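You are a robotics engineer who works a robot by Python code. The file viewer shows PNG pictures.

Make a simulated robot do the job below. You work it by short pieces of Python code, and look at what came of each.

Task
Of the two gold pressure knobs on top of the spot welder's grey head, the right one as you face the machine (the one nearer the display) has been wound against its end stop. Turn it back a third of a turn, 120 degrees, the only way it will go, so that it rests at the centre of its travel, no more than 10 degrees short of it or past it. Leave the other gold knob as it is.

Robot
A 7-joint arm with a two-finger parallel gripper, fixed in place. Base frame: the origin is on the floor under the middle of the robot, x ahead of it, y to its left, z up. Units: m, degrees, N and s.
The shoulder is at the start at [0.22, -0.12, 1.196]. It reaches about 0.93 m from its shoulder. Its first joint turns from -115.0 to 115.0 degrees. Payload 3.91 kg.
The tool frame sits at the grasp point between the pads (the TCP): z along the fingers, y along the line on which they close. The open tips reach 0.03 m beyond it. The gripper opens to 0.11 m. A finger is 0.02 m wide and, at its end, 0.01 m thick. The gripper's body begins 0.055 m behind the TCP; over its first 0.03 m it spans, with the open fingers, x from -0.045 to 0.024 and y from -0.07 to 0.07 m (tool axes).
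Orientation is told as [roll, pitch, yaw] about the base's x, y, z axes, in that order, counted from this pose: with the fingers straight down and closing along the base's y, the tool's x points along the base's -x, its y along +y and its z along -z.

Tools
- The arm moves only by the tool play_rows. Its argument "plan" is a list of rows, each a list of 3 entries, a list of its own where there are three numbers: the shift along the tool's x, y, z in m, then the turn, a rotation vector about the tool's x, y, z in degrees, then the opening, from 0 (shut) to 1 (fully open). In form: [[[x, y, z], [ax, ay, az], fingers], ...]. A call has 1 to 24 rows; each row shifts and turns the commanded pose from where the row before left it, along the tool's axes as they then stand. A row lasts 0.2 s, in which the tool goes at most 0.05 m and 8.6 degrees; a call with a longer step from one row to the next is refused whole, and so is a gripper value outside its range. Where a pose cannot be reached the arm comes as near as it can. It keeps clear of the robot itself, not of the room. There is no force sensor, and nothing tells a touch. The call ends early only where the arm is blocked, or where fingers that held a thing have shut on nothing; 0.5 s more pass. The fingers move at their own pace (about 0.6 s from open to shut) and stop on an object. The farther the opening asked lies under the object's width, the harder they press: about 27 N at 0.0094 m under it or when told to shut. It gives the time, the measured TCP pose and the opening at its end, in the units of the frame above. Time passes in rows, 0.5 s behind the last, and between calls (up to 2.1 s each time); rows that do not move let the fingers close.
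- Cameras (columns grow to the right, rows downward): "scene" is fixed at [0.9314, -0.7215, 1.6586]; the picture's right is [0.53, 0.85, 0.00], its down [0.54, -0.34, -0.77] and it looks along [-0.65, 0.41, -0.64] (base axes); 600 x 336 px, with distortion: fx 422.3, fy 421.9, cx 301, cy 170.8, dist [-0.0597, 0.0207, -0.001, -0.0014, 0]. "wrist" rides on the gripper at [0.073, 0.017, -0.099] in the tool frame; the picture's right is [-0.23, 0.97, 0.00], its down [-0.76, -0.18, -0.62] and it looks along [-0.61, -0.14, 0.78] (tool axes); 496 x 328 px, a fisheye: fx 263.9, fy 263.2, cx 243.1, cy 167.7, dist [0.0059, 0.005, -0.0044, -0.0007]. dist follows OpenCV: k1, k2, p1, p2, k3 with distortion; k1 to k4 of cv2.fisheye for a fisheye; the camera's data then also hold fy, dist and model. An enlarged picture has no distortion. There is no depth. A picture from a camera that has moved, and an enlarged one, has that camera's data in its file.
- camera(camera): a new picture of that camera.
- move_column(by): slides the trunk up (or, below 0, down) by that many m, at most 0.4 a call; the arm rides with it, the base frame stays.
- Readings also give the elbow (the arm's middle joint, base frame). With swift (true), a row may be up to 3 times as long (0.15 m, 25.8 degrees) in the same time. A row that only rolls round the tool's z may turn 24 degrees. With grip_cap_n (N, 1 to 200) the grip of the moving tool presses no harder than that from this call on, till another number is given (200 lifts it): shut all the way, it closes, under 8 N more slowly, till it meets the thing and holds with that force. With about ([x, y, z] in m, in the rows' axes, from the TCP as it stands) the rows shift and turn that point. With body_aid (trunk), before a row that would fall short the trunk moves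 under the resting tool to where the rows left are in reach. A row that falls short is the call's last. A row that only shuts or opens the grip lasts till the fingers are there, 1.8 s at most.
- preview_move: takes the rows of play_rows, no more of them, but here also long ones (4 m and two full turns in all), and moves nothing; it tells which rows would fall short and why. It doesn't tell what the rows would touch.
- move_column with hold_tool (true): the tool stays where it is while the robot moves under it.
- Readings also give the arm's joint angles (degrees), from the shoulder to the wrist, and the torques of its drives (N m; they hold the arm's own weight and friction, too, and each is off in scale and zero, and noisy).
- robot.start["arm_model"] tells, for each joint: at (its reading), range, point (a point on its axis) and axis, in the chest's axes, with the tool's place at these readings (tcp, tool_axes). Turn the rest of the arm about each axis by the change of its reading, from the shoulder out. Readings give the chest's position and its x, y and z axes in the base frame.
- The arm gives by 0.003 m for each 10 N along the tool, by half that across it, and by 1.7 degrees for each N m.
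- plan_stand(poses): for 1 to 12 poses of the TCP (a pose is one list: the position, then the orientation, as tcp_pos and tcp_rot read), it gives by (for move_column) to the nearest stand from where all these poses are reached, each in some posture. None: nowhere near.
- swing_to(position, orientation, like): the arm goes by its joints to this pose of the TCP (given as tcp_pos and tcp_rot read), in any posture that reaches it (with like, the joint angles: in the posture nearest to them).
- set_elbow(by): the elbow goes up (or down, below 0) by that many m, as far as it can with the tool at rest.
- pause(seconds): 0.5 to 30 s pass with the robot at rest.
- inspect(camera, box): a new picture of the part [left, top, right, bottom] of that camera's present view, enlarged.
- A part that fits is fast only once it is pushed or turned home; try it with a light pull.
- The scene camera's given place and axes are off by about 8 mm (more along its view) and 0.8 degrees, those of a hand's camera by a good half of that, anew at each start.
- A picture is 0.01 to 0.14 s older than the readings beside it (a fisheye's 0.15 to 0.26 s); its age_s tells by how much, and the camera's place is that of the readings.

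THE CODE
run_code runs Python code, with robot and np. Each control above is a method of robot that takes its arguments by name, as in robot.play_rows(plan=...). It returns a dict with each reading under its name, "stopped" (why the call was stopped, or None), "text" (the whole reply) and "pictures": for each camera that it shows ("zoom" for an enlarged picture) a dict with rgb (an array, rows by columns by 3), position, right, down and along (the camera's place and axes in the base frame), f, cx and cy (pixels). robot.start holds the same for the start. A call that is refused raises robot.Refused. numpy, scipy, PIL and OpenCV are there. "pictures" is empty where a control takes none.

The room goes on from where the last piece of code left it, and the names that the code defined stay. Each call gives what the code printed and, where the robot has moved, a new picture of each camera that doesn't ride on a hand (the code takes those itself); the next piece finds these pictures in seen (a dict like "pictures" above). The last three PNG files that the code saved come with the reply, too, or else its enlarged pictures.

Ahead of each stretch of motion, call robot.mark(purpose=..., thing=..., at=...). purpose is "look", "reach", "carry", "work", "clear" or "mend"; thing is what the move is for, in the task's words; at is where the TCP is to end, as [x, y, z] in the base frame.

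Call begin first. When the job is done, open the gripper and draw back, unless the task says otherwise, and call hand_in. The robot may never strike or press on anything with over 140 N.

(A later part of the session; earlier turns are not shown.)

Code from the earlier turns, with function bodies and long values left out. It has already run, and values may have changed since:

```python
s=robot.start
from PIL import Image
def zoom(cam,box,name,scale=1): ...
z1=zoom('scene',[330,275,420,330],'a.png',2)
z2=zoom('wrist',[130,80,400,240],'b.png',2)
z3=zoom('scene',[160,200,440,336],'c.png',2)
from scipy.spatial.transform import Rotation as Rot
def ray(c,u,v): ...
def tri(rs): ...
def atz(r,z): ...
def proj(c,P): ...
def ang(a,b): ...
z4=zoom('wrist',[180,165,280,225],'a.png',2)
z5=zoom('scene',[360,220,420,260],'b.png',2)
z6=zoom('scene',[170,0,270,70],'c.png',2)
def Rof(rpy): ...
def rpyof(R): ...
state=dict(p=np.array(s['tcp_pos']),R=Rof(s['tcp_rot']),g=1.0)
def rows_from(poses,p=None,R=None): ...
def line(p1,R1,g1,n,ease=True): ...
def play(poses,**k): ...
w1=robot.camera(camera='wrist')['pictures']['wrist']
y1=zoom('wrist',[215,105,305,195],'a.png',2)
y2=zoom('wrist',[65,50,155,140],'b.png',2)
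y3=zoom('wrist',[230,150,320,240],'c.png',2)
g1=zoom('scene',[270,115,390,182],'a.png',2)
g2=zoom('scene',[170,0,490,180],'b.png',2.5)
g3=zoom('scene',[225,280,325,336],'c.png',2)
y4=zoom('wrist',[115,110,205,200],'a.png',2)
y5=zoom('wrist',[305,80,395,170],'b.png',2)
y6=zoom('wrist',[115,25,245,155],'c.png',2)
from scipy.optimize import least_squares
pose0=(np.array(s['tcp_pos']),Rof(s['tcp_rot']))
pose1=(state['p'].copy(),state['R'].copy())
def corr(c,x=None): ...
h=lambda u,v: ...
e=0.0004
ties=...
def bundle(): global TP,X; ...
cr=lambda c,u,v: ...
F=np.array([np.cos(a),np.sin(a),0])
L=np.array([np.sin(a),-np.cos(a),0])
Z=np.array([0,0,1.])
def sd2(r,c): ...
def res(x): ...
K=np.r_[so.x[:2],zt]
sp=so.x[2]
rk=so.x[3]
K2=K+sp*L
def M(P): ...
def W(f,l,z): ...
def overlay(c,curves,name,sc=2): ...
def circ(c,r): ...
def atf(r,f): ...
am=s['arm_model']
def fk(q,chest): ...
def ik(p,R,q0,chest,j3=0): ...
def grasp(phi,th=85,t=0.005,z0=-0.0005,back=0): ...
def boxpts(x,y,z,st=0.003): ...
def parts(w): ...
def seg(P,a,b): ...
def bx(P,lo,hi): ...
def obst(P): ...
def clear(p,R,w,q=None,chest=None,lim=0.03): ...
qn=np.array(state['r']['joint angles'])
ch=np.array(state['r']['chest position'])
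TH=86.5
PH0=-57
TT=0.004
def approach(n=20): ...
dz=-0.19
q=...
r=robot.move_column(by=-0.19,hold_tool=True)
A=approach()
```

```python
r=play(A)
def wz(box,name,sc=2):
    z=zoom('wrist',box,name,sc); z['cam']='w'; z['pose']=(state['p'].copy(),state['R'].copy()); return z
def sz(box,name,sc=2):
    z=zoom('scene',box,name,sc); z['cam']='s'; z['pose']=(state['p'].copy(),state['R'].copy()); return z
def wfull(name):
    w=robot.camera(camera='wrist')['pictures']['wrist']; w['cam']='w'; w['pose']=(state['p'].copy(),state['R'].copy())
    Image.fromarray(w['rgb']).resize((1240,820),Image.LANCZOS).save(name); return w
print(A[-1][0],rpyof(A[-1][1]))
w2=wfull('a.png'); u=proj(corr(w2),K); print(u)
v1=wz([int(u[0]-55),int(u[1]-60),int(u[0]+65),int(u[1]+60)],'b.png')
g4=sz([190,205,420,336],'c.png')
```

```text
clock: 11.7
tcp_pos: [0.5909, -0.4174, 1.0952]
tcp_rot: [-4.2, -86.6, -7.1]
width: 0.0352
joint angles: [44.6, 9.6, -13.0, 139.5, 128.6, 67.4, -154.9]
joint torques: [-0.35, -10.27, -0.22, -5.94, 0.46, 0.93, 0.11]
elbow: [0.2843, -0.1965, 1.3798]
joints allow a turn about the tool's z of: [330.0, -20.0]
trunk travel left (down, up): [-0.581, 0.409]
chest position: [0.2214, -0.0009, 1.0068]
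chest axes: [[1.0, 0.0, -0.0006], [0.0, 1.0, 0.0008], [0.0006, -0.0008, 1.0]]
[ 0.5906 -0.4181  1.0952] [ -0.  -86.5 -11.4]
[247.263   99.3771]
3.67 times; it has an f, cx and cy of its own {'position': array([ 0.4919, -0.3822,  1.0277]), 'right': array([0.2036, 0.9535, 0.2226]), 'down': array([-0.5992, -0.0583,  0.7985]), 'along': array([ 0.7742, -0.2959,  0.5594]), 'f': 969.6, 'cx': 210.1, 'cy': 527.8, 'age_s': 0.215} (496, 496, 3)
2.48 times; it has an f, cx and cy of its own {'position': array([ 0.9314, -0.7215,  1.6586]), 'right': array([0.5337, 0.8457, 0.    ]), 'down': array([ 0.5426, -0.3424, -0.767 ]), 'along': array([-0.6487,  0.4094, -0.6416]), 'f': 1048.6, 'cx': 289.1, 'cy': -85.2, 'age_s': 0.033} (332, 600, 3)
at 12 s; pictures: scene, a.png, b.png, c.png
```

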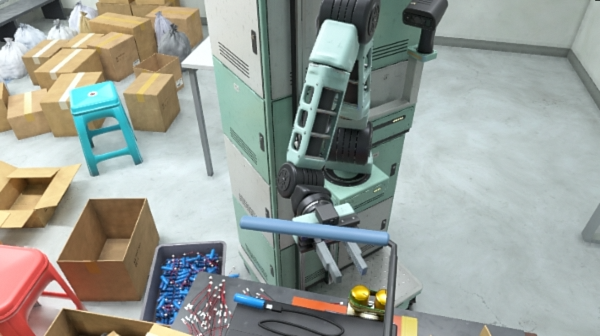

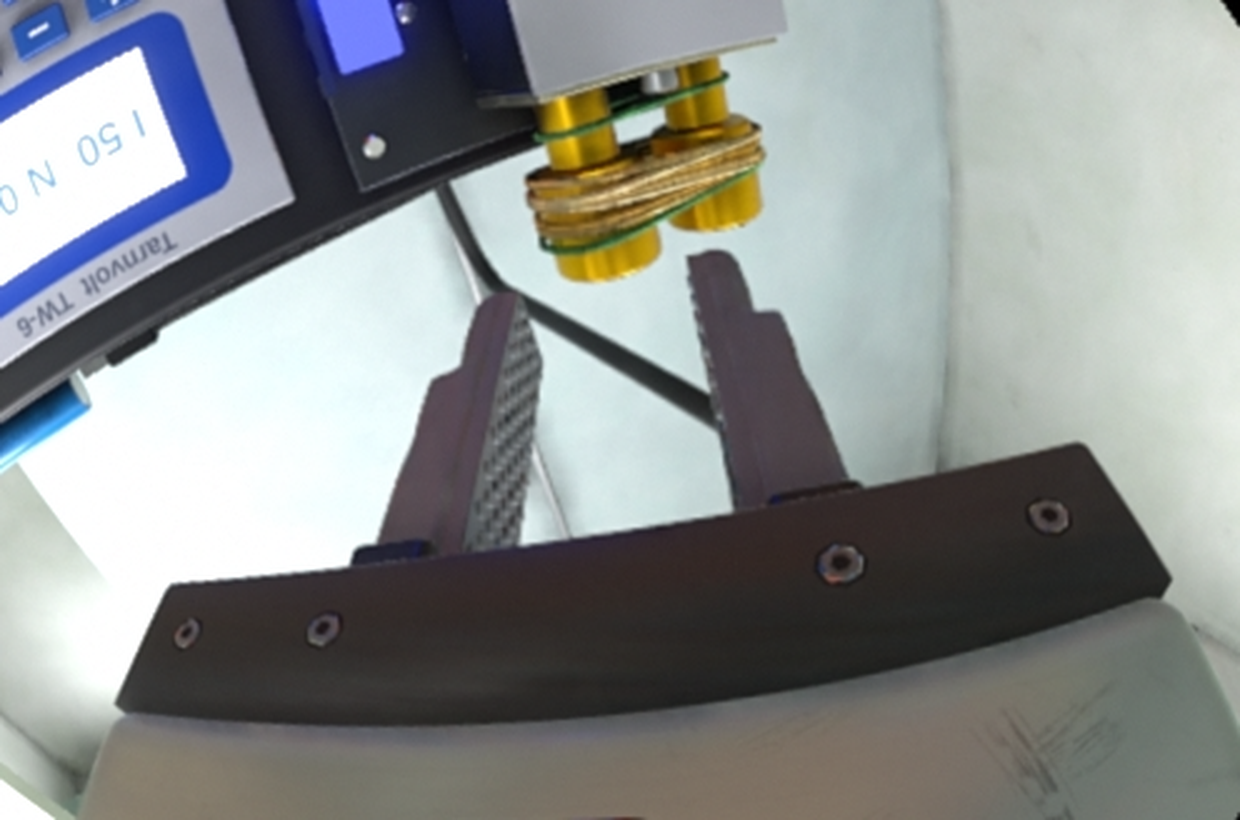

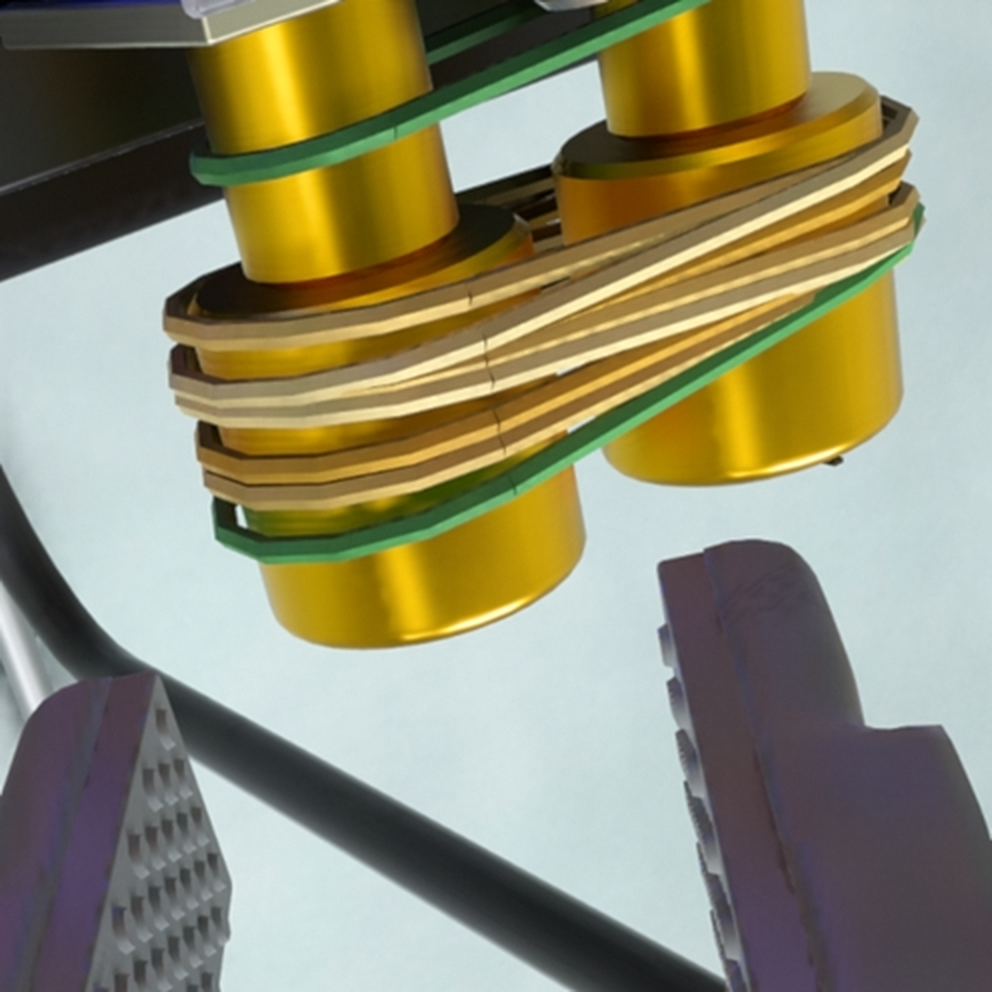

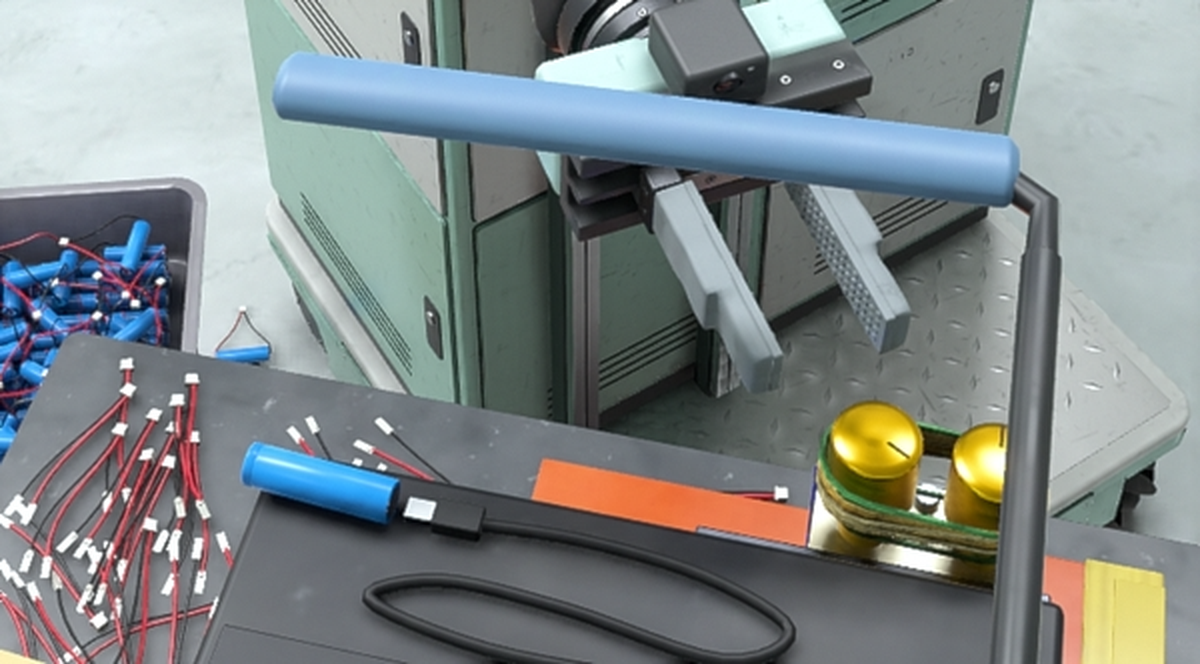

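```python
g5=sz([305,255,405,311],'c.png')
def fingcurves(pose,w):
    out=[]
    for sg in (1,-1):
        o=sg*(w/2+e)
        out.append(([pose[0]+pose[1]@np.array(q) for q in ([.01,o,0],[.01,o,.03],[-.01,o,.03],[-.01,o,0])],(255,0,0)))
    return out
def kcurves():
    cv=[]
    for k in (K,K+sp*L): cv+=[(circ(k,rk-.003),(255,0,0)),(circ(k-.003*Z,rk),(0,0,255)),(circ(k-.0135*Z,rk+.0025),(255,0,255))]
    return cv
overlay(v1,kcurves()+fingcurves(v1['pose'],.0352),'a.png'); overlay(g5,kcurves()+fingcurves(v1['pose'],.0352),'b.png')
print(proj(corr(v1),TP['markL'])*2)
```

```text
5.78 times; it has an f, cx and cy of its own {'position': array([ 0.9314, -0.7215,  1.6586]), 'right': array([0.5337, 0.8457, 0.    ]), 'down': array([ 0.5426, -0.3424, -0.767 ]), 'along': array([-0.6487,  0.4094, -0.6416]), 'f': 2441.0, 'cx': -16.1, 'cy': -488.9, 'age_s': 0.033} (332, 600, 3)
[868.9334 407.8343]
at 12 s; pictures: c.png, a.png, b.png
```

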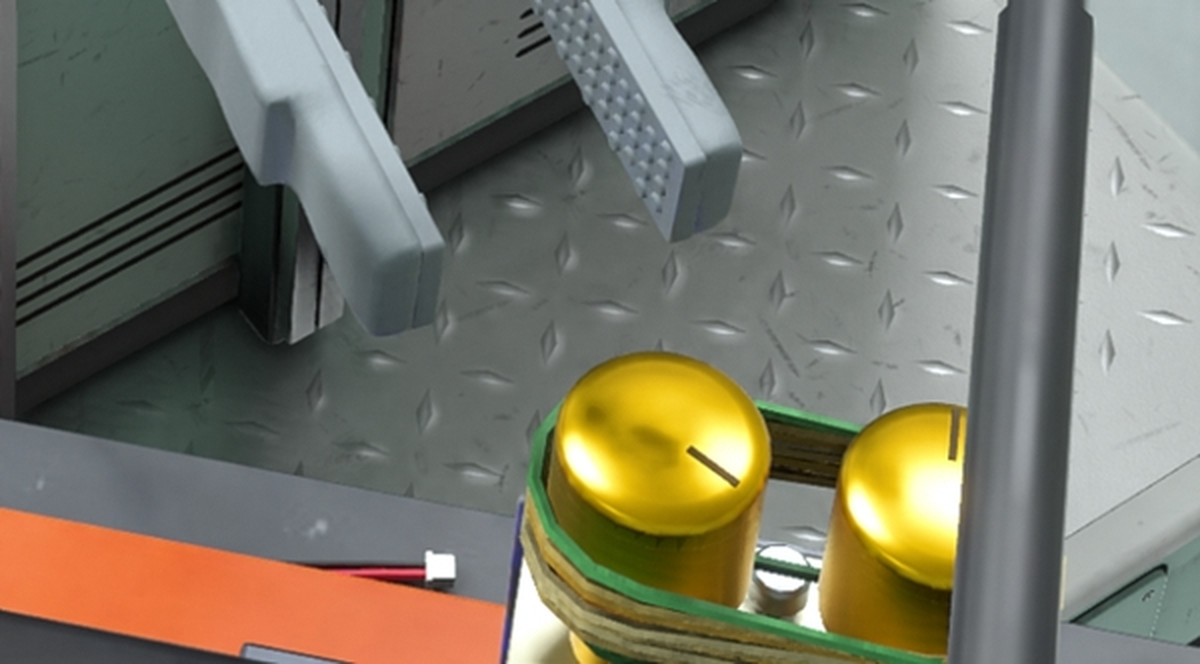

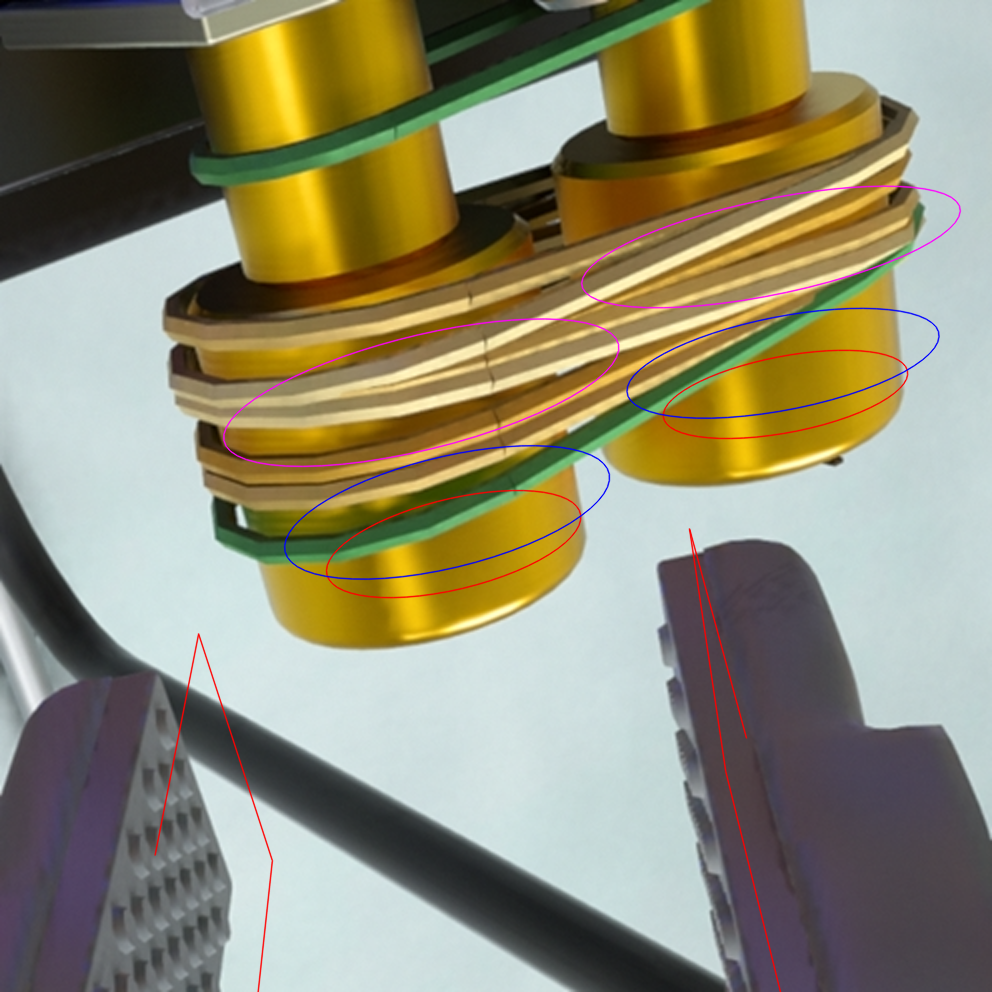

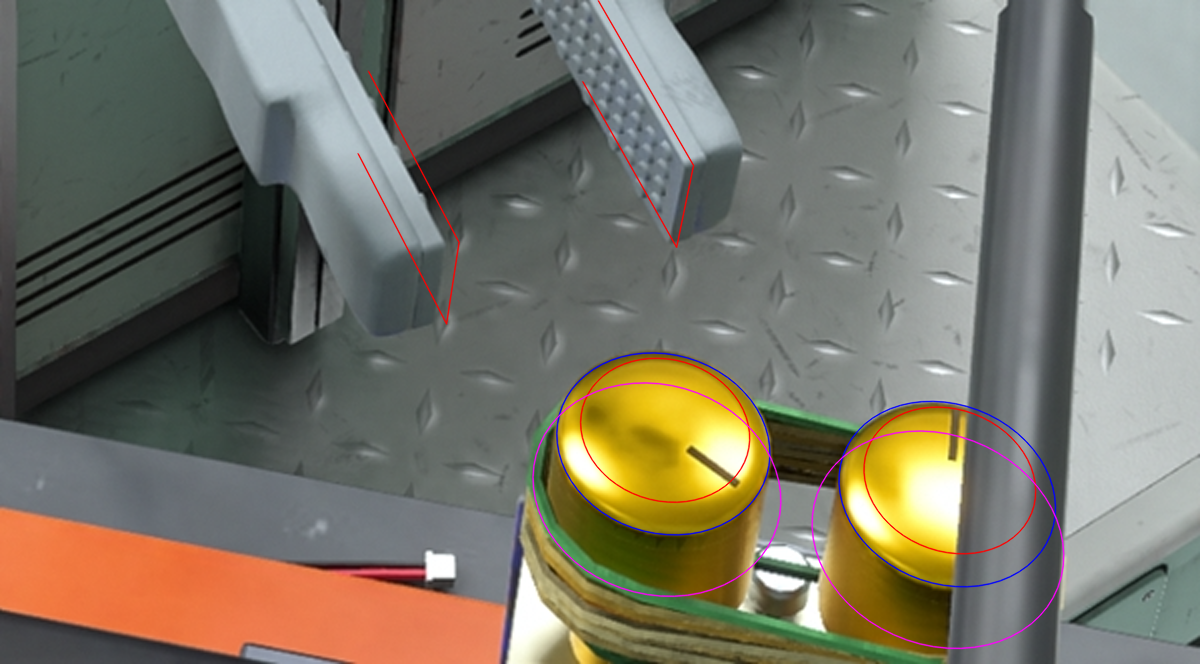

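```python
for c in (z2,y1,v1):
    p,R=c['pose']; print(R.T@(c['position']-p),R.T@c['right'],R.T@c['along'])
```

```text
[ 0.0723  0.0151 -0.098 ] [-0.2257  0.9742  0.0021] [-0.6085 -0.1427  0.7807]
[ 0.0745  0.0182 -0.0978] [-0.2268  0.9739 -0.0007] [-0.6064 -0.1406  0.7827]
[ 0.0735  0.0154 -0.0998] [-0.2272  0.9739 -0.0005] [-0.6061 -0.141   0.7827]
at 12 s; pictures: none, as the robot has not moved
```

```python
pose2=v1['pose']; poses=[pose0,pose1,pose2]
for c in (z1,z3,z5,z6,z2,z4): c['i']=0
for c in (g1,g2,g3,y1,y2,y3,y4,y5,y6,w1): c['i']=1
for c in (v1,w2,g4,g5): c['i']=2
mp=np.array([.0734,.0165,-.0987]); mR=Rot.from_matrix([c['pose'][1].T@np.c_[c['right'],c['down'],c['along']] for c in (z2,y1,v1)]).mean().as_matrix()
def tpose(i,x=None):
    x=X if x is None else x
    d=x[15+6*i:21+6*i]
    if len(d)<6: d=np.zeros(6)
    return poses[i][0]+d[:3],Rot.from_rotvec(d[3:]).as_matrix()@poses[i][1]
def corr(c,x=None):
    x=X if x is None else x
    d=dict(c)
    if c['cam']=='s':
        dR=Rot.from_rotvec(x[3:6]).as_matrix(); d['position']=c['position']+x[:3]
        for k in ('right','down','along'): d[k]=dR@c[k]
    else:
        p,R=tpose(c['i'],x) if 'i' in c else c['pose']
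        d['position']=p+R@(mp+x[6:9]); A_=R@Rot.from_rotvec(x[9:12]).as_matrix()@mR
        d['right'],d['down'],d['along']=A_.T
    return d
tobs=[(y4,1,-1,.0901,h(560,227)),(y4,-1,-1,.0901,h(692,495)),(y5,1,1,.0901,h(198,252)),(y5,-1,1,.0901,h(208,545)),
(g1,-1,1,.0901,h(829,423)),(g1,1,1,.0901,h(747,365)),(z6,-1,1,.11,h(800,568)),(z6,1,1,.11,h(765,535)),
(v1,1,-1,.0352,h(158,671)),(v1,-1,-1,.0352,h(233,888)),(v1,1,1,.0352,h(657,562)),
(g5,-1,-1,.0352,h(445,243)),(g5,1,-1,.0352,h(435,321)),(g5,-1,1,.0352,h(685,166)),(g5,1,1,.0352,h(669,242))]
ties['markL']=[(z1,h(721,174)),(y1,h(595,625)),(v1,h(837,463))]
def tip(sx,sy,w,x): return np.array([sx*(.01+x[12]),sy*(w/2+.0004+x[13]),.03+x[14]])
edges=[(0,z1,314,230),(0,z1,311,258),(0,z1,530,245),(0,z1,521,300),(0,y1,414,450),(0,y1,416,520),(1,z1,600,255),(1,z1,592,305),(1,y1,645,650),
(0,v1,260,568),(0,v1,268,598),(0,v1,575,470),(0,v1,584,525),(1,v1,893,285),(1,v1,902,375)]
def bundle():
    global X,TP,K,sp,rk,K2
    names=list(ties); n0=15+6*len(poses)
    x0=np.r_[np.zeros(n0),K[:2],(K+sp*L)[:2],rk,np.concatenate([tri([ray(c,*u) for c,u in ties[n]])[0] for n in names])]
    sig=np.array([.006]*3+[np.radians(.6)]*3+[.003]*3+[np.radians(.35)]*3+[.0004,.0004,.0005]+([.0007]*3+[np.radians(.1)]*3)*len(poses))
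    def res(x):
        xx=x[:n0]; o=[xx/sig]
        def one(c,P,u,sm):
            cc=corr(c,xx); d=np.linalg.norm(P-cc['position'])
            return (proj(cc,P)-u)/np.hypot(0.8,c['f']*sm/d)
        for c,sx,sy,w,u in tobs:
            p,R=tpose(c['i'],xx); o.append(one(c,p+R@tip(sx,sy,w,xx),u,0.0002))
        for i,n in enumerate(names):
            for c,u in ties[n]: o.append(one(c,x[n0+5+3*i:n0+8+3*i],u,0.0004))
        o.append(np.array([(abs(sd2(ray(corr(c,xx),*h(u,v)),x[n0+2*k:n0+2*k+2]))-x[n0+4])/.00025 for k,c,u,v in edges]))
        return np.concatenate(o)
    so=least_squares(res,x0,x_scale=0.001)
    X=so.x[:n0]; TP={n:so.x[n0+5+3*i:n0+8+3*i] for i,n in enumerate(names)}
    sd=np.sqrt(np.diag(np.linalg.inv(so.jac.T@so.jac)))
    print('scene',X[:3],np.degrees(X[3:6]),'wrist',X[6:9],np.degrees(X[9:12]),'tip',X[12:15]); print(X[15:].reshape(-1,6)); print('res',np.round(so.fun,1))
    K=np.r_[so.x[n0:n0+2],TP['markL'][2]]; K2=np.r_[so.x[n0+2:n0+4],K[2]]; sp=np.linalg.norm(K2-K); rk=so.x[n0+4]
    print('K',K,sd[n0:n0+2],'sp',sp,ang(K,K2),'rk',rk)
    for n in ('conn','hatch','markL'): print(n,TP[n])
bundle()
def fingcurves(pose,w):
    return [([pose[0]+pose[1]@q for q in (tip(1,sg,w,X)*[1,1,0],tip(1,sg,w,X),tip(-1,sg,w,X),tip(-1,sg,w,X)*[1,1,0])],(255,0,0)) for sg in (1,-1)]
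def kcurves(zb=.011):
    cv=[]
    for k in (K,K2): cv+=[(circ(k,rk-.003),(255,0,0)),(circ(k-.0025*Z,rk),(0,0,255)),(circ(k-zb*Z,rk+.0025),(255,0,255))]
    return cv
overlay(v1,kcurves()+fingcurves(tpose(2),.0352),'a.png'); overlay(g5,kcurves()+fingcurves(tpose(2),.0352),'b.png')
lampL=tri([cr(z5,570,318),cr(y3,628,380)]); lampR=tri([cr(z3,350,136),cr(y2,270,390)]); zw=TP['hatch'][2]
print('lamp',M(lampL[0]),M(lampR[0]),lampL[1],lampR[1]); print('edge',M(atz(cr(g3,560,241),zw)))
print('cell',M(atz(cr(g3,135,205),zw+.009)),M(atz(cr(g3,472,295),zw+.009)))
p,R=tpose(2); print('knob in tool',R.T@(K-p))
```

```text
scene [-0.0013  0.0058  0.0014] [ 0.0542  0.4653 -0.0954] wrist [-0.0025 -0.0008  0.0003] [ 0.0959 -0.3781  0.0102] tip [-0.0002  0.0004 -0.0003]
[[-0.     -0.0003 -0.0002 -0.0001  0.0002 -0.0004]
 [ 0.0005  0.0004  0.0005  0.0003 -0.0008 -0.0003]
 [-0.0004 -0.0002 -0.0003  0.0002  0.0003  0.    ]]
res [-0.2  1.   0.2  0.1  0.8 -0.2 -0.8 -0.3  0.1  0.3 -1.1  0.  -0.5  1.
 -0.7 -0.  -0.4 -0.3 -0.1  0.1 -0.2  0.6  0.5  0.7  0.2 -0.4 -0.2 -0.6
 -0.3 -0.5  0.1  0.2  0.   0.  -0.2  0.2  0.5  0.3  0.1 -0.2 -0.9 -0.1
  0.2 -0.1  0.1  0.1 -1.2  0.   1.1 -0.3 -0.1  0.3  0.  -0.2  0.5  0.6
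 -0.2 -0.5  0.4  0.1 -0.9 -0.2  0.9  0.1 -0.  -0.3 -0.1  0.2 -0.1 -0.3
 -0.  -0.3  0.   0.4  0.  -0.4  0.   0.5  0.   0.  -0.  -0.   0.   0.3
 -0.1 -0.3  0.1 -0.3  0.1  0.3 -0.1 -0.1 -0.   0.1  0.  -0.4 -0.1  0.3
  0.1  0.9 -0.  -0.5 -0.2 -0.1  0.   0.1  0.  -0.2 -0.4 -0.   0.3 -0.
 -0.4  0.3  0.  -0.1  0.2  0.1 -0.8  0.3 -0.4  0.7 -0.2 -0.   0.5  0.1
 -0.6 -0.1]
K [ 0.6519 -0.4307  1.0955] [0.0008 0.0007] sp 0.0379120029897555 44.5688012273429 rk 0.014283287545603792
conn [ 0.4843 -0.3193  0.7506]
hatch [ 0.5834 -0.6269  1.0644]
markL [ 0.6706 -0.3958  1.0955]
lamp [0.0428 0.0296 0.0814] [ 0.0313 -0.1986  0.0821] [0.0002, 0.0002] [0.0, 0.0]
edge [-0.0256 -0.1396 -0.0311]
cell [-0.0379 -0.1967 -0.0221] [-0.0419 -0.1472 -0.0221]
knob in tool [-0.0044 -0.0008  0.0627]
at 12 s; pictures: a.png, b.png
```

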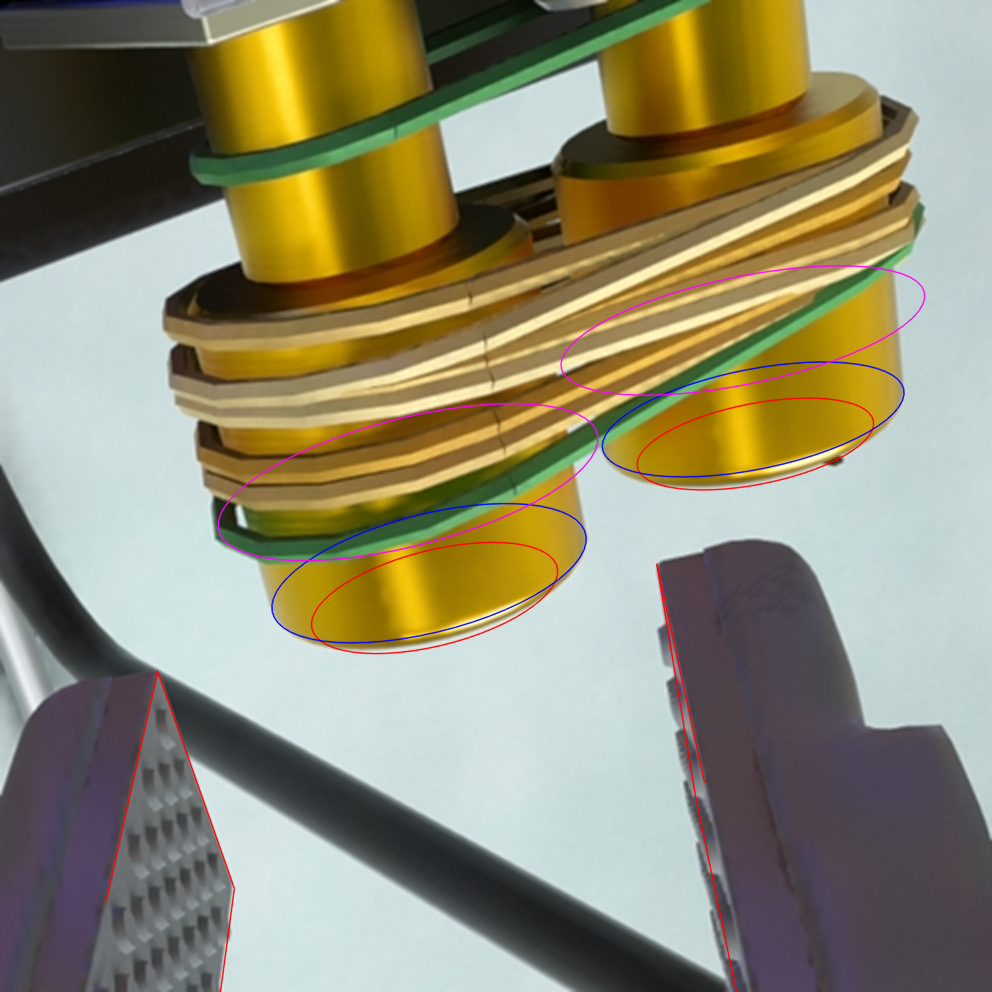

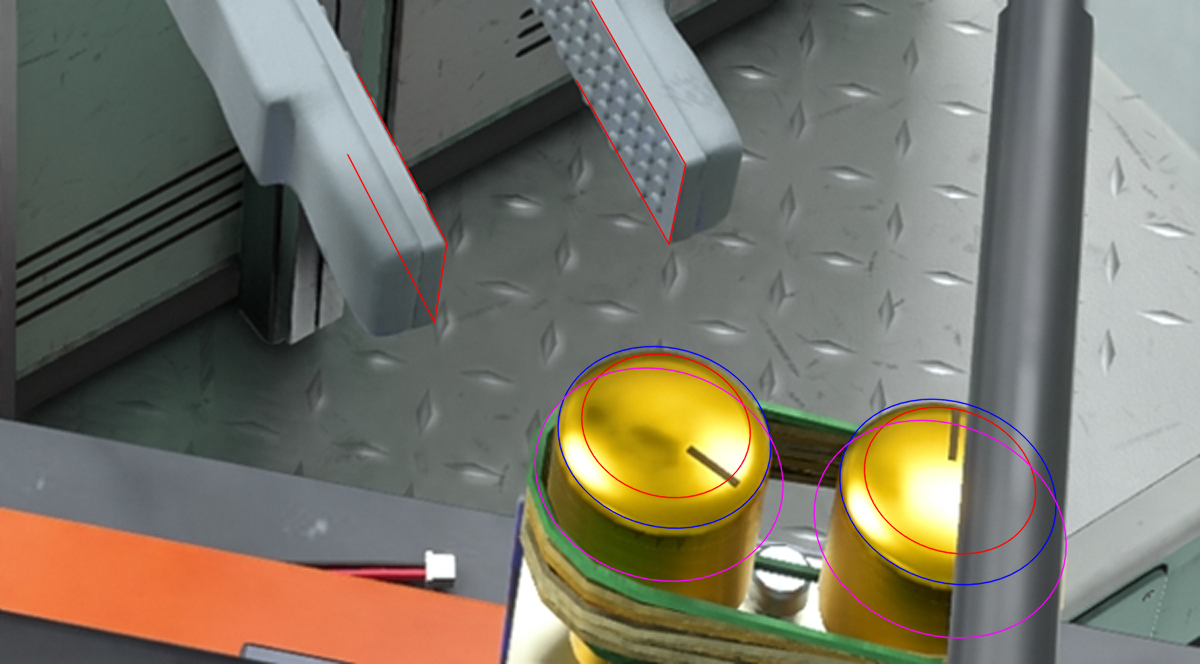

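```python
Z0=0.0003
state['p'],state['R']=tpose(2)
p,R=grasp(PH0,TH,TT,Z0)
robot.mark(purpose='reach',thing='the right gold pressure knob',at=p.tolist())
r=play(line(p,R,0.035/0.11,5)); cmd=(p,R); print(p)
v2=wz([185,70,305,190],'a.png'); g6=sz([305,265,405,321],'b.png')
overlay(v2,kcurves()+fingcurves(v2['pose'],.0352),'c.png')
```

```text
clock: 13.0
tcp_pos: [0.6157, -0.4245, 1.0961]
tcp_rot: [5.2, -85.7, -15.8]
width: 0.0358
joint angles: [42.8, 11.5, -12.0, 135.4, 129.8, 64.2, -152.9]
joint torques: [-3.49, -10.58, 3.19, -12.64, 1.8, 1.31, 0.07]
elbow: [0.2949, -0.2015, 1.3717]
joints allow a turn about the tool's z of: [330.0, -20.0]
trunk travel left (down, up): [-0.581, 0.409]
chest position: [0.2201, -0.0013, 1.007]
chest axes: [[1.0, -0.0002, 0.0005], [0.0002, 1.0, 0.0004], [-0.0005, -0.0004, 1.0]]
[ 0.6265 -0.4256  1.0974]
3.88 times; it has an f, cx and cy of its own {'position': array([ 0.5146, -0.3884,  1.0294]), 'right': array([0.1974, 0.952 , 0.2341]), 'down': array([-0.5888, -0.0759,  0.8047]), 'along': array([ 0.7838, -0.2966,  0.5456]), 'f': 1022.7, 'cx': 239.7, 'cy': 406.3, 'age_s': 0.209} (496, 496, 3)
5.76 times; it has an f, cx and cy of its own {'position': array([ 0.9314, -0.7215,  1.6586]), 'right': array([0.5337, 0.8457, 0.    ]), 'down': array([ 0.5426, -0.3424, -0.767 ]), 'along': array([-0.6487,  0.4094, -0.6416]), 'f': 2433.8, 'cx': -15.7, 'cy': -545.6, 'age_s': 0.027} (332, 600, 3)
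at 13 s; pictures: scene, a.png, b.png, c.png
```

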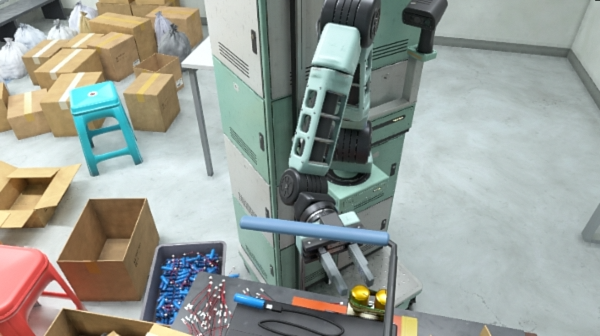

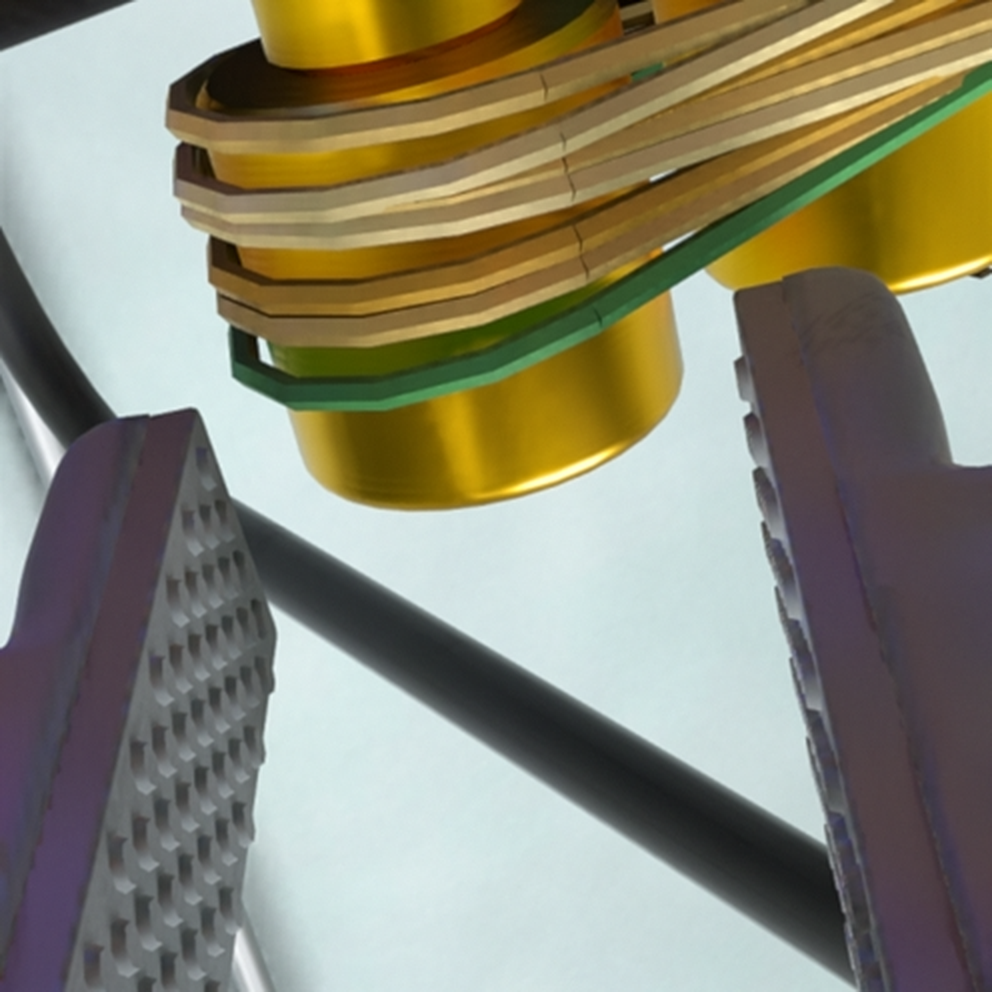

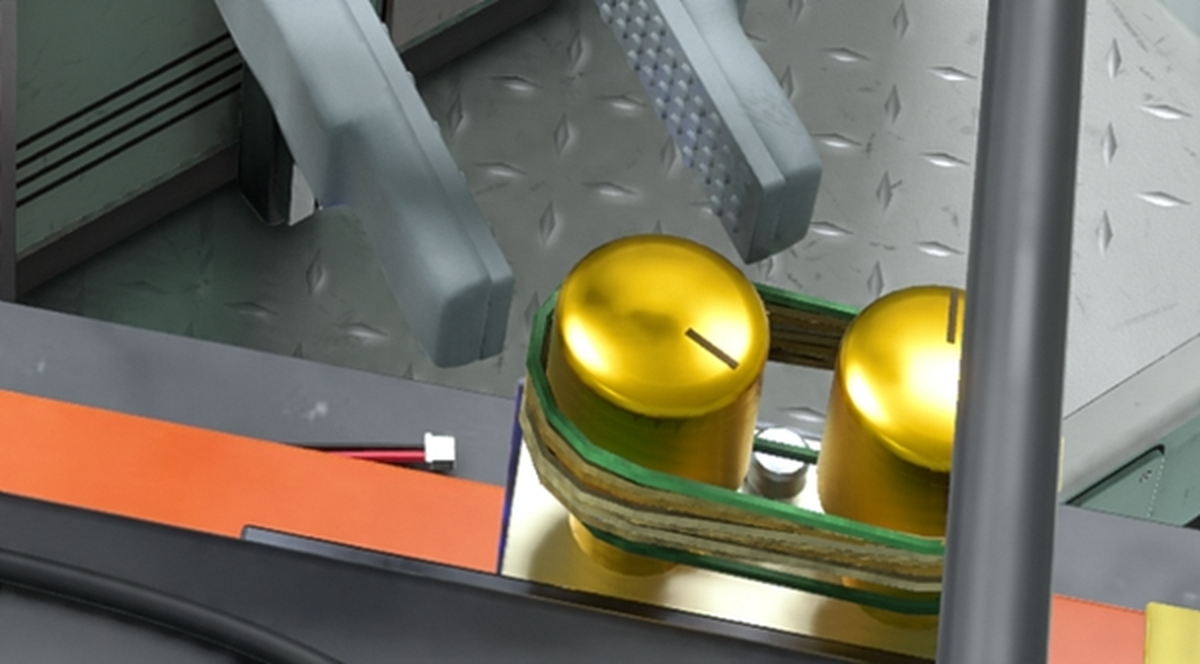

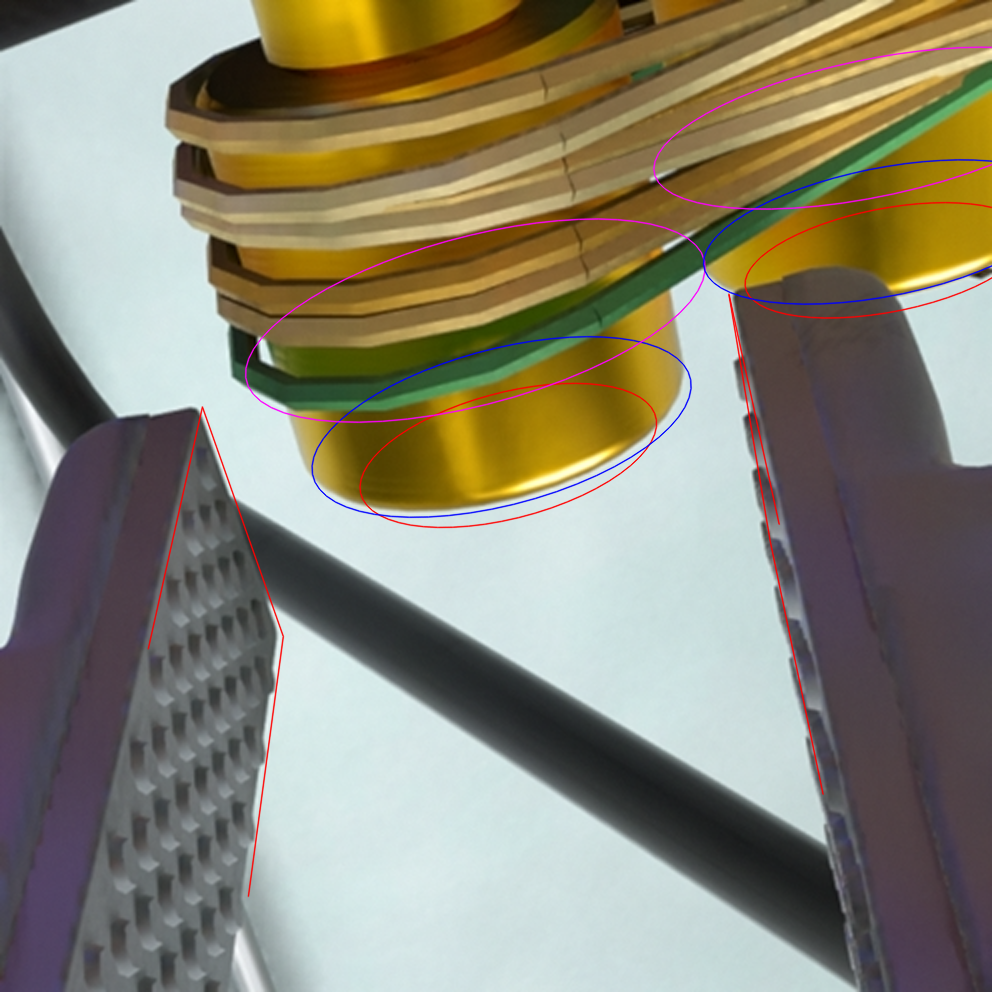

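```python
q=np.array(r['joint angles']); chn=np.array(r['chest position'])
pf,Rf,pt,ax=fk(q,chn)
dt=np.array(r['joint torques'])-np.array([-0.35,-10.27-0.5,-0.22,-5.94,0.46,0.93,0.11])
for name,c in dict(tipR=[.01,-.018,.03],tipL=[.01,.018,.03],mid=[.01,0,.03],cam=[.073,.017,-.09],box=[-.045,0,-.06]).items():
    P_=pf+Rf@np.array(c); J=np.array([np.cross(a_,P_-p_) for a_,p_ in zip(ax,pt)])
    f,rs,_,_=np.linalg.lstsq(J,-dt,rcond=None); print(name,'force tool',Rf.T@f,'machine',f@F,f@L,f[2],'res',J@f+dt)
poses.append(v2['pose']); v2['i']=g6['i']=3
tobs+=[(v2,1,-1,.0358,h(195,406)),(v2,-1,-1,.0358,h(277,637)),(v2,1,1,.0358,h(733,291)),(g6,-1,-1,.0358,h(514,277)),(g6,1,-1,.0358,h(503,353)),(g6,-1,1,.0358,h(764,190)),(g6,1,1,.0358,h(746,264))]
edges+=[(0,v2,291,420),(0,v2,300,455),(0,v2,671,300),(0,v2,681,360)]
ties['seam']=[(v1,h(514,487)),(v2,h(598,319))]
ties['seam2']=[(v1,h(470,295)),(v2,h(545,86))]
bundle()
p3,R3=tpose(3)
for sy in (-1,1): print(sy,M(p3+R3@np.array([.01,sy*.0179,.03])))
```

```text
tipR force tool [  4.2451   4.695  -22.4404] machine 21.52176489384433 -8.60643891093285 -2.5251876740268586 res [ 0.1248 -0.1539  0.3113  0.0779  0.3339 -0.3912  0.0835]
tipL force tool [  4.5121   3.1475 -23.2379] machine 21.347604700758595 -10.345785980352877 -2.74052315882378 res [ 0.2101 -0.0864  0.2364 -0.051  -0.138  -0.2453 -0.0896]
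mid force tool [  4.381   3.943 -22.859] machine 21.46330791078444 -9.468983431131319 -2.6337151916840105 res [ 0.1689 -0.1209  0.2726  0.0237  0.1004 -0.3198 -0.0005]
cam force tool [  2.1103   3.8214 -22.0401] machine 20.566628839255966 -9.035952667319789 -0.43144650587232636 res [ 0.1036 -0.1303  0.2708 -0.1033  0.0356 -0.8993  0.2032]
box force tool [  8.477    4.6438 -22.4375] machine 21.768762838999205 -8.802490490450442 -6.745660451549856 res [ 0.209   0.1572  0.3351  0.0995  0.6215  0.4894 -0.2488]
scene [-0.001   0.0066  0.0026] [-0.056   0.4478 -0.0816] wrist [-0.0025 -0.0006  0.0002] [ 0.1852 -0.3768  0.0339] tip [-0.0002  0.0005 -0.0004]
[[-0.     -0.0003 -0.0002 -0.      0.0003 -0.0002]
 [ 0.0006  0.0004  0.0006  0.0002 -0.0009 -0.0002]
 [-0.0002 -0.0003 -0.0003  0.0001  0.0004 -0.0002]
 [-0.0003  0.0001 -0.0001  0.0001 -0.     -0.0002]]
res [-0.2  1.1  0.4 -0.1  0.7 -0.1 -0.8 -0.2  0.1  0.5 -1.1  0.1 -0.4  1.2
 -0.8 -0.1 -0.4 -0.3 -0.   0.2 -0.1  0.8  0.6  0.8  0.1 -0.5 -0.1 -0.3
 -0.5 -0.4  0.1  0.2 -0.1 -0.4  0.2 -0.2  0.1 -0.  -0.1 -0.2 -0.3  0.
  0.4  0.3  0.  -0.2 -0.9 -0.1  0.2 -0.1  0.2  0.2 -1.2  0.1  1.  -0.7
 -0.2 -0.  -0.  -0.2  0.4  0.2 -0.1 -0.8  0.5  0.  -0.9 -0.2  0.8  0.5
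  0.4  0.3 -0.1 -0.   0.4  1.3  0.1  0.1  0.1  0.  -0.8 -0.1  0.4  0.1
 -0.  -0.3 -0.1  0.2 -0.1 -0.3 -0.  -0.3  0.   0.3  0.  -0.3  0.   0.4
  0.   0.  -0.  -0.   0.   0.3 -0.1 -0.3  0.1 -0.3  0.1  0.3 -0.1 -0.2
 -0.1  0.2  0.  -0.4 -0.1  0.4  0.1  0.8 -0.  -0.5 -0.2 -0.2  0.   0.2
  0.1 -0.3 -0.3  0.1  0.3  0.  -0.3 -0.   0.   0.  -0.   0.4 -0.3 -0.4
  0.3  0.1 -0.2 -0.2  0.   0.1 -0.6  0.3 -0.4  0.6 -0.6 -0.4  0.7  0.3
 -0.6 -0.1  0.3  0.8  0.1 -0.4]
K [ 0.6523 -0.431   1.0957] [0.0007 0.0005] sp 0.03798091345599883 44.57623077947599 rk 0.014330678775755666
conn [ 0.4845 -0.32    0.7503]
hatch [ 0.5835 -0.6273  1.0649]
markL [ 0.6708 -0.396   1.0957]
-1 [-0.0032 -0.0196 -0.012 ]
1 [ 0.0167  0.0101 -0.0118]
at 13 s; pictures: none, as the robot has not moved
```

```python
Z0=0.0017
d=state['R'][:,2].copy(); d[2]=0; d/=np.linalg.norm(d)
p0=state['p'].copy(); Rm=state['R'].copy(); g=0.035/0.11
robot.mark(purpose='mend',thing='the right gold pressure knob',at=grasp(PH0,TH,TT,Z0)[0].tolist())
r=play([(p0-0.007*d,Rm,g),(p0-0.012*d+0.002*Z,Rm,g)])
print('if kept',cmd[0]-0.012*d+0.002*Z,'if reset',p0-0.012*d+0.002*Z)
v3=wz([185,70,305,190],'a.png'); g7=sz([305,265,405,321],'b.png')
overlay(v3,kcurves()+fingcurves(v3['pose'],r['width']),'a.png');overlay(g7,fingcurves(v3['pose'],r['width']),'b.png')
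for sy in (-1,1): print(sy,M(state['p']+state['R']@np.array([.01,sy*.0179,.03])))
print(Rot.from_matrix(cmd[1].T@state['R']).as_rotvec(degrees=True),Rot.from_matrix(cmd[1].T@Rm).as_rotvec(degrees=True))
```

```text
clock: 13.8
tcp_pos: [0.615, -0.4227, 1.0991]
tcp_rot: [5.1, -86.3, -16.5]
width: 0.0352
joint angles: [42.5, 10.8, -11.9, 136.1, 131.0, 64.3, -153.6]
joint torques: [-0.33, -11.37, -0.21, -5.74, 0.48, 1.09, 0.03]
elbow: [0.2944, -0.1968, 1.3762]
joints allow a turn about the tool's z of: [330.0, -20.0]
trunk travel left (down, up): [-0.581, 0.409]
chest position: [0.2207, -0.0002, 1.0069]
chest axes: [[1.0, 0.0002, -0.0007], [-0.0002, 1.0, 0.0008], [0.0007, -0.0008, 1.0]]
if kept [ 0.6147 -0.4233  1.0994] if reset [ 0.6039 -0.4223  1.0981]
3.88 times; it has an f, cx and cy of its own {'position': array([ 0.5164, -0.3867,  1.0322]), 'right': array([0.2062, 0.9508, 0.2311]), 'down': array([-0.597 , -0.0649,  0.7996]), 'along': array([ 0.7753, -0.3028,  0.5543]), 'f': 1022.7, 'cx': 239.7, 'cy': 406.3, 'age_s': 0.205} (496, 496, 3)
5.76 times; it has an f, cx and cy of its own {'position': array([ 0.9314, -0.7215,  1.6586]), 'right': array([0.5337, 0.8457, 0.    ]), 'down': array([ 0.5426, -0.3424, -0.767 ]), 'along': array([-0.6487,  0.4094, -0.6416]), 'f': 2433.8, 'cx': -15.7, 'cy': -545.6, 'age_s': 0.023} (332, 600, 3)
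-1 [-0.0019 -0.0191 -0.0086]
1 [ 0.0176  0.0109 -0.0084]
[-0.01    0.1854  0.3287] [-0.8101  0.785   0.3352]
at 14 s; pictures: scene, a.png, b.png
```

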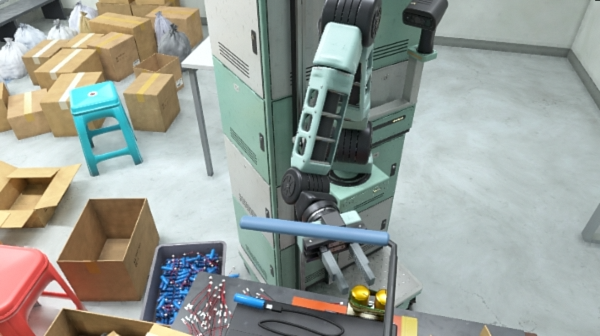

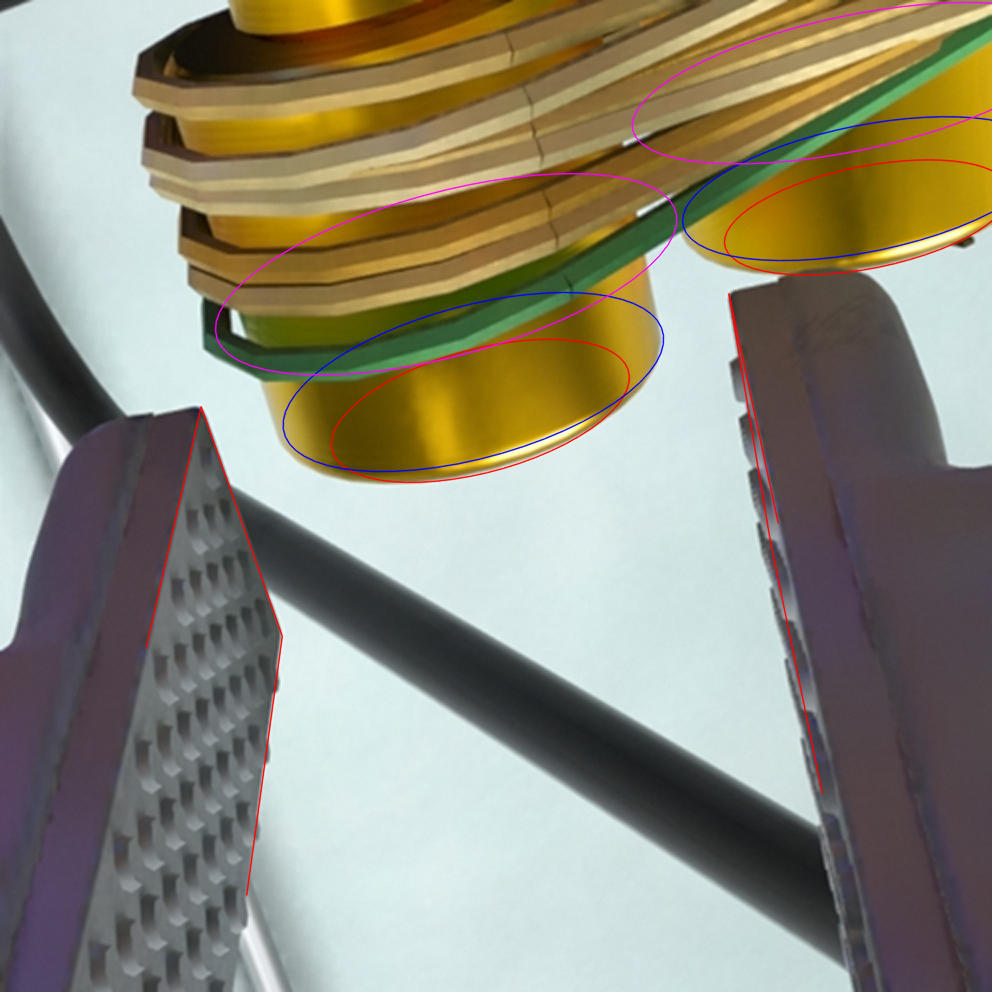

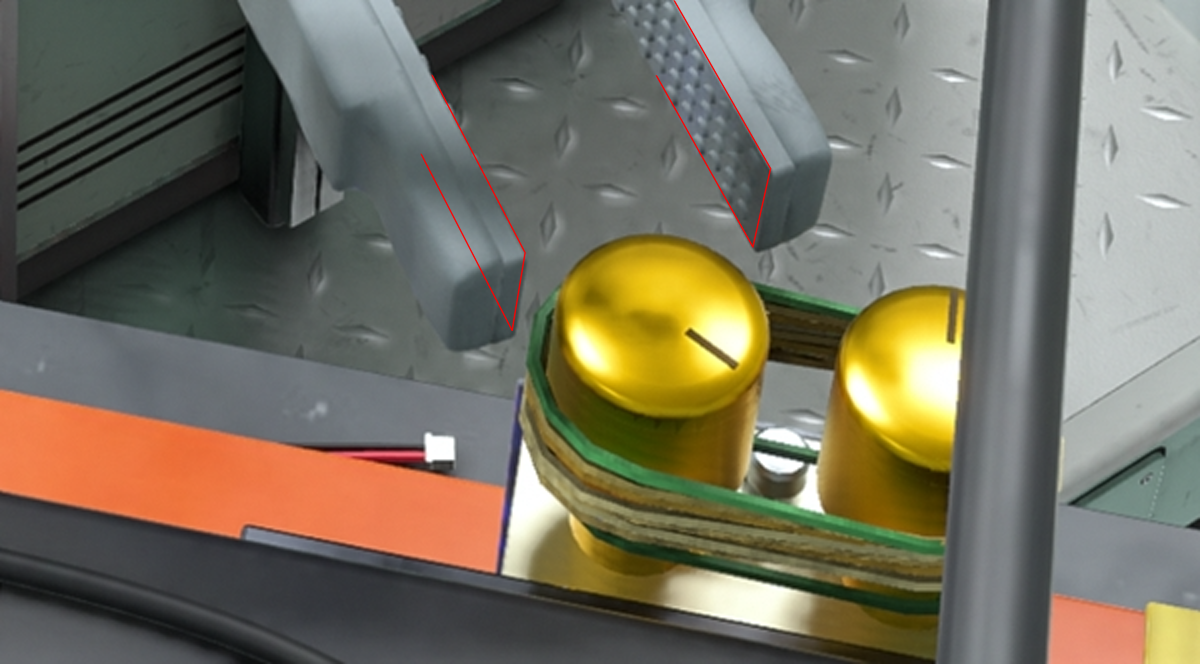

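```python
Z0=0.002
state['p']=np.array([0.6147,-0.4228,1.0988])
state['R']=Rot.from_matrix([state['R'],cmd[1]]).mean().as_matrix()
def playc(ps,**k):
    r=play(ps,**k); state['meas']=(state['p'],state['R']); state['p'],state['R']=ps[-1][0],ps[-1][1]
    print('err tool mm',1000*state['R'].T@(state['meas'][0]-state['p']),'deg',Rot.from_matrix(state['R'].T@state['meas'][1]).as_rotvec(degrees=True))
    return r
p,R=grasp(PH0,TH,TT,Z0)
ps=[(*grasp(PH0,TH,TT,Z0,back=b),g) for b in (0.007,0.003,0)]
r=playc(ps[:1])
if r['joint torques'][3]>-7.6:
    r=playc(ps[1:])
v4=wz([185,70,305,190],'a.png'); g8=sz([305,265,405,321],'b.png')
overlay(v4,kcurves()+fingcurves(v4['pose'],r['width']),'a.png');overlay(g8,fingcurves(v4['pose'],r['width']),'b.png')
```

```text
clock: 14.4
tcp_pos: [0.6197, -0.4259, 1.0999]
tcp_rot: [-1.3, -86.5, -10.2]
width: 0.0352
joint angles: [42.2, 11.4, -11.8, 135.2, 131.5, 64.1, -153.8]
joint torques: [0.45, -12.23, -0.57, -6.3, 0.4, 0.96, 0.04]
elbow: [0.3008, -0.2006, 1.3774]
joints allow a turn about the tool's z of: [330.0, -20.0]
trunk travel left (down, up): [-0.581, 0.409]
chest position: [0.2204, -0.0002, 1.0069]
chest axes: [[1.0, 0.0, -0.0007], [0.0, 1.0, 0.0009], [0.0007, -0.0009, 1.0]]
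err tool mm [-0.2171 -1.4473  0.0083] deg [ 0.1022 -0.0008 -0.0733]
clock: 15.2
tcp_pos: [0.6275, -0.4261, 1.0989]
tcp_rot: [1.4, -86.3, -12.8]
width: 0.0352
joint angles: [41.8, 12.1, -11.5, 134.3, 132.1, 63.7, -153.7]
joint torques: [-0.46, -11.44, -0.18, -6.4, 0.5, 0.92, 0.05]
elbow: [0.3019, -0.203, 1.3714]
joints allow a turn about the tool's z of: [330.0, -20.0]
trunk travel left (down, up): [-0.581, 0.409]
chest position: [0.2204, -0.0001, 1.0069]
chest axes: [[1.0, 0.0, -0.0007], [0.0, 1.0, 0.0008], [0.0007, -0.0008, 1.0]]
err tool mm [ 0.3118 -0.1016  0.7406] deg [-0.0028  0.1989  0.0903]
3.88 times; it has an f, cx and cy of its own {'position': array([ 0.5282, -0.3898,  1.0316]), 'right': array([0.2082, 0.9512, 0.2275]), 'down': array([-0.5981, -0.0603,  0.7992]), 'along': array([ 0.774 , -0.3024,  0.5564]), 'f': 1022.7, 'cx': 239.7, 'cy': 406.3, 'age_s': 0.214} (496, 496, 3)
5.76 times; it has an f, cx and cy of its own {'position': array([ 0.9314, -0.7215,  1.6586]), 'right': array([0.5337, 0.8457, 0.    ]), 'down': array([ 0.5426, -0.3424, -0.767 ]), 'along': array([-0.6487,  0.4094, -0.6416]), 'f': 2433.8, 'cx': -15.7, 'cy': -545.6, 'age_s': 0.032} (332, 600, 3)
at 15 s; pictures: scene, a.png, b.png
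```

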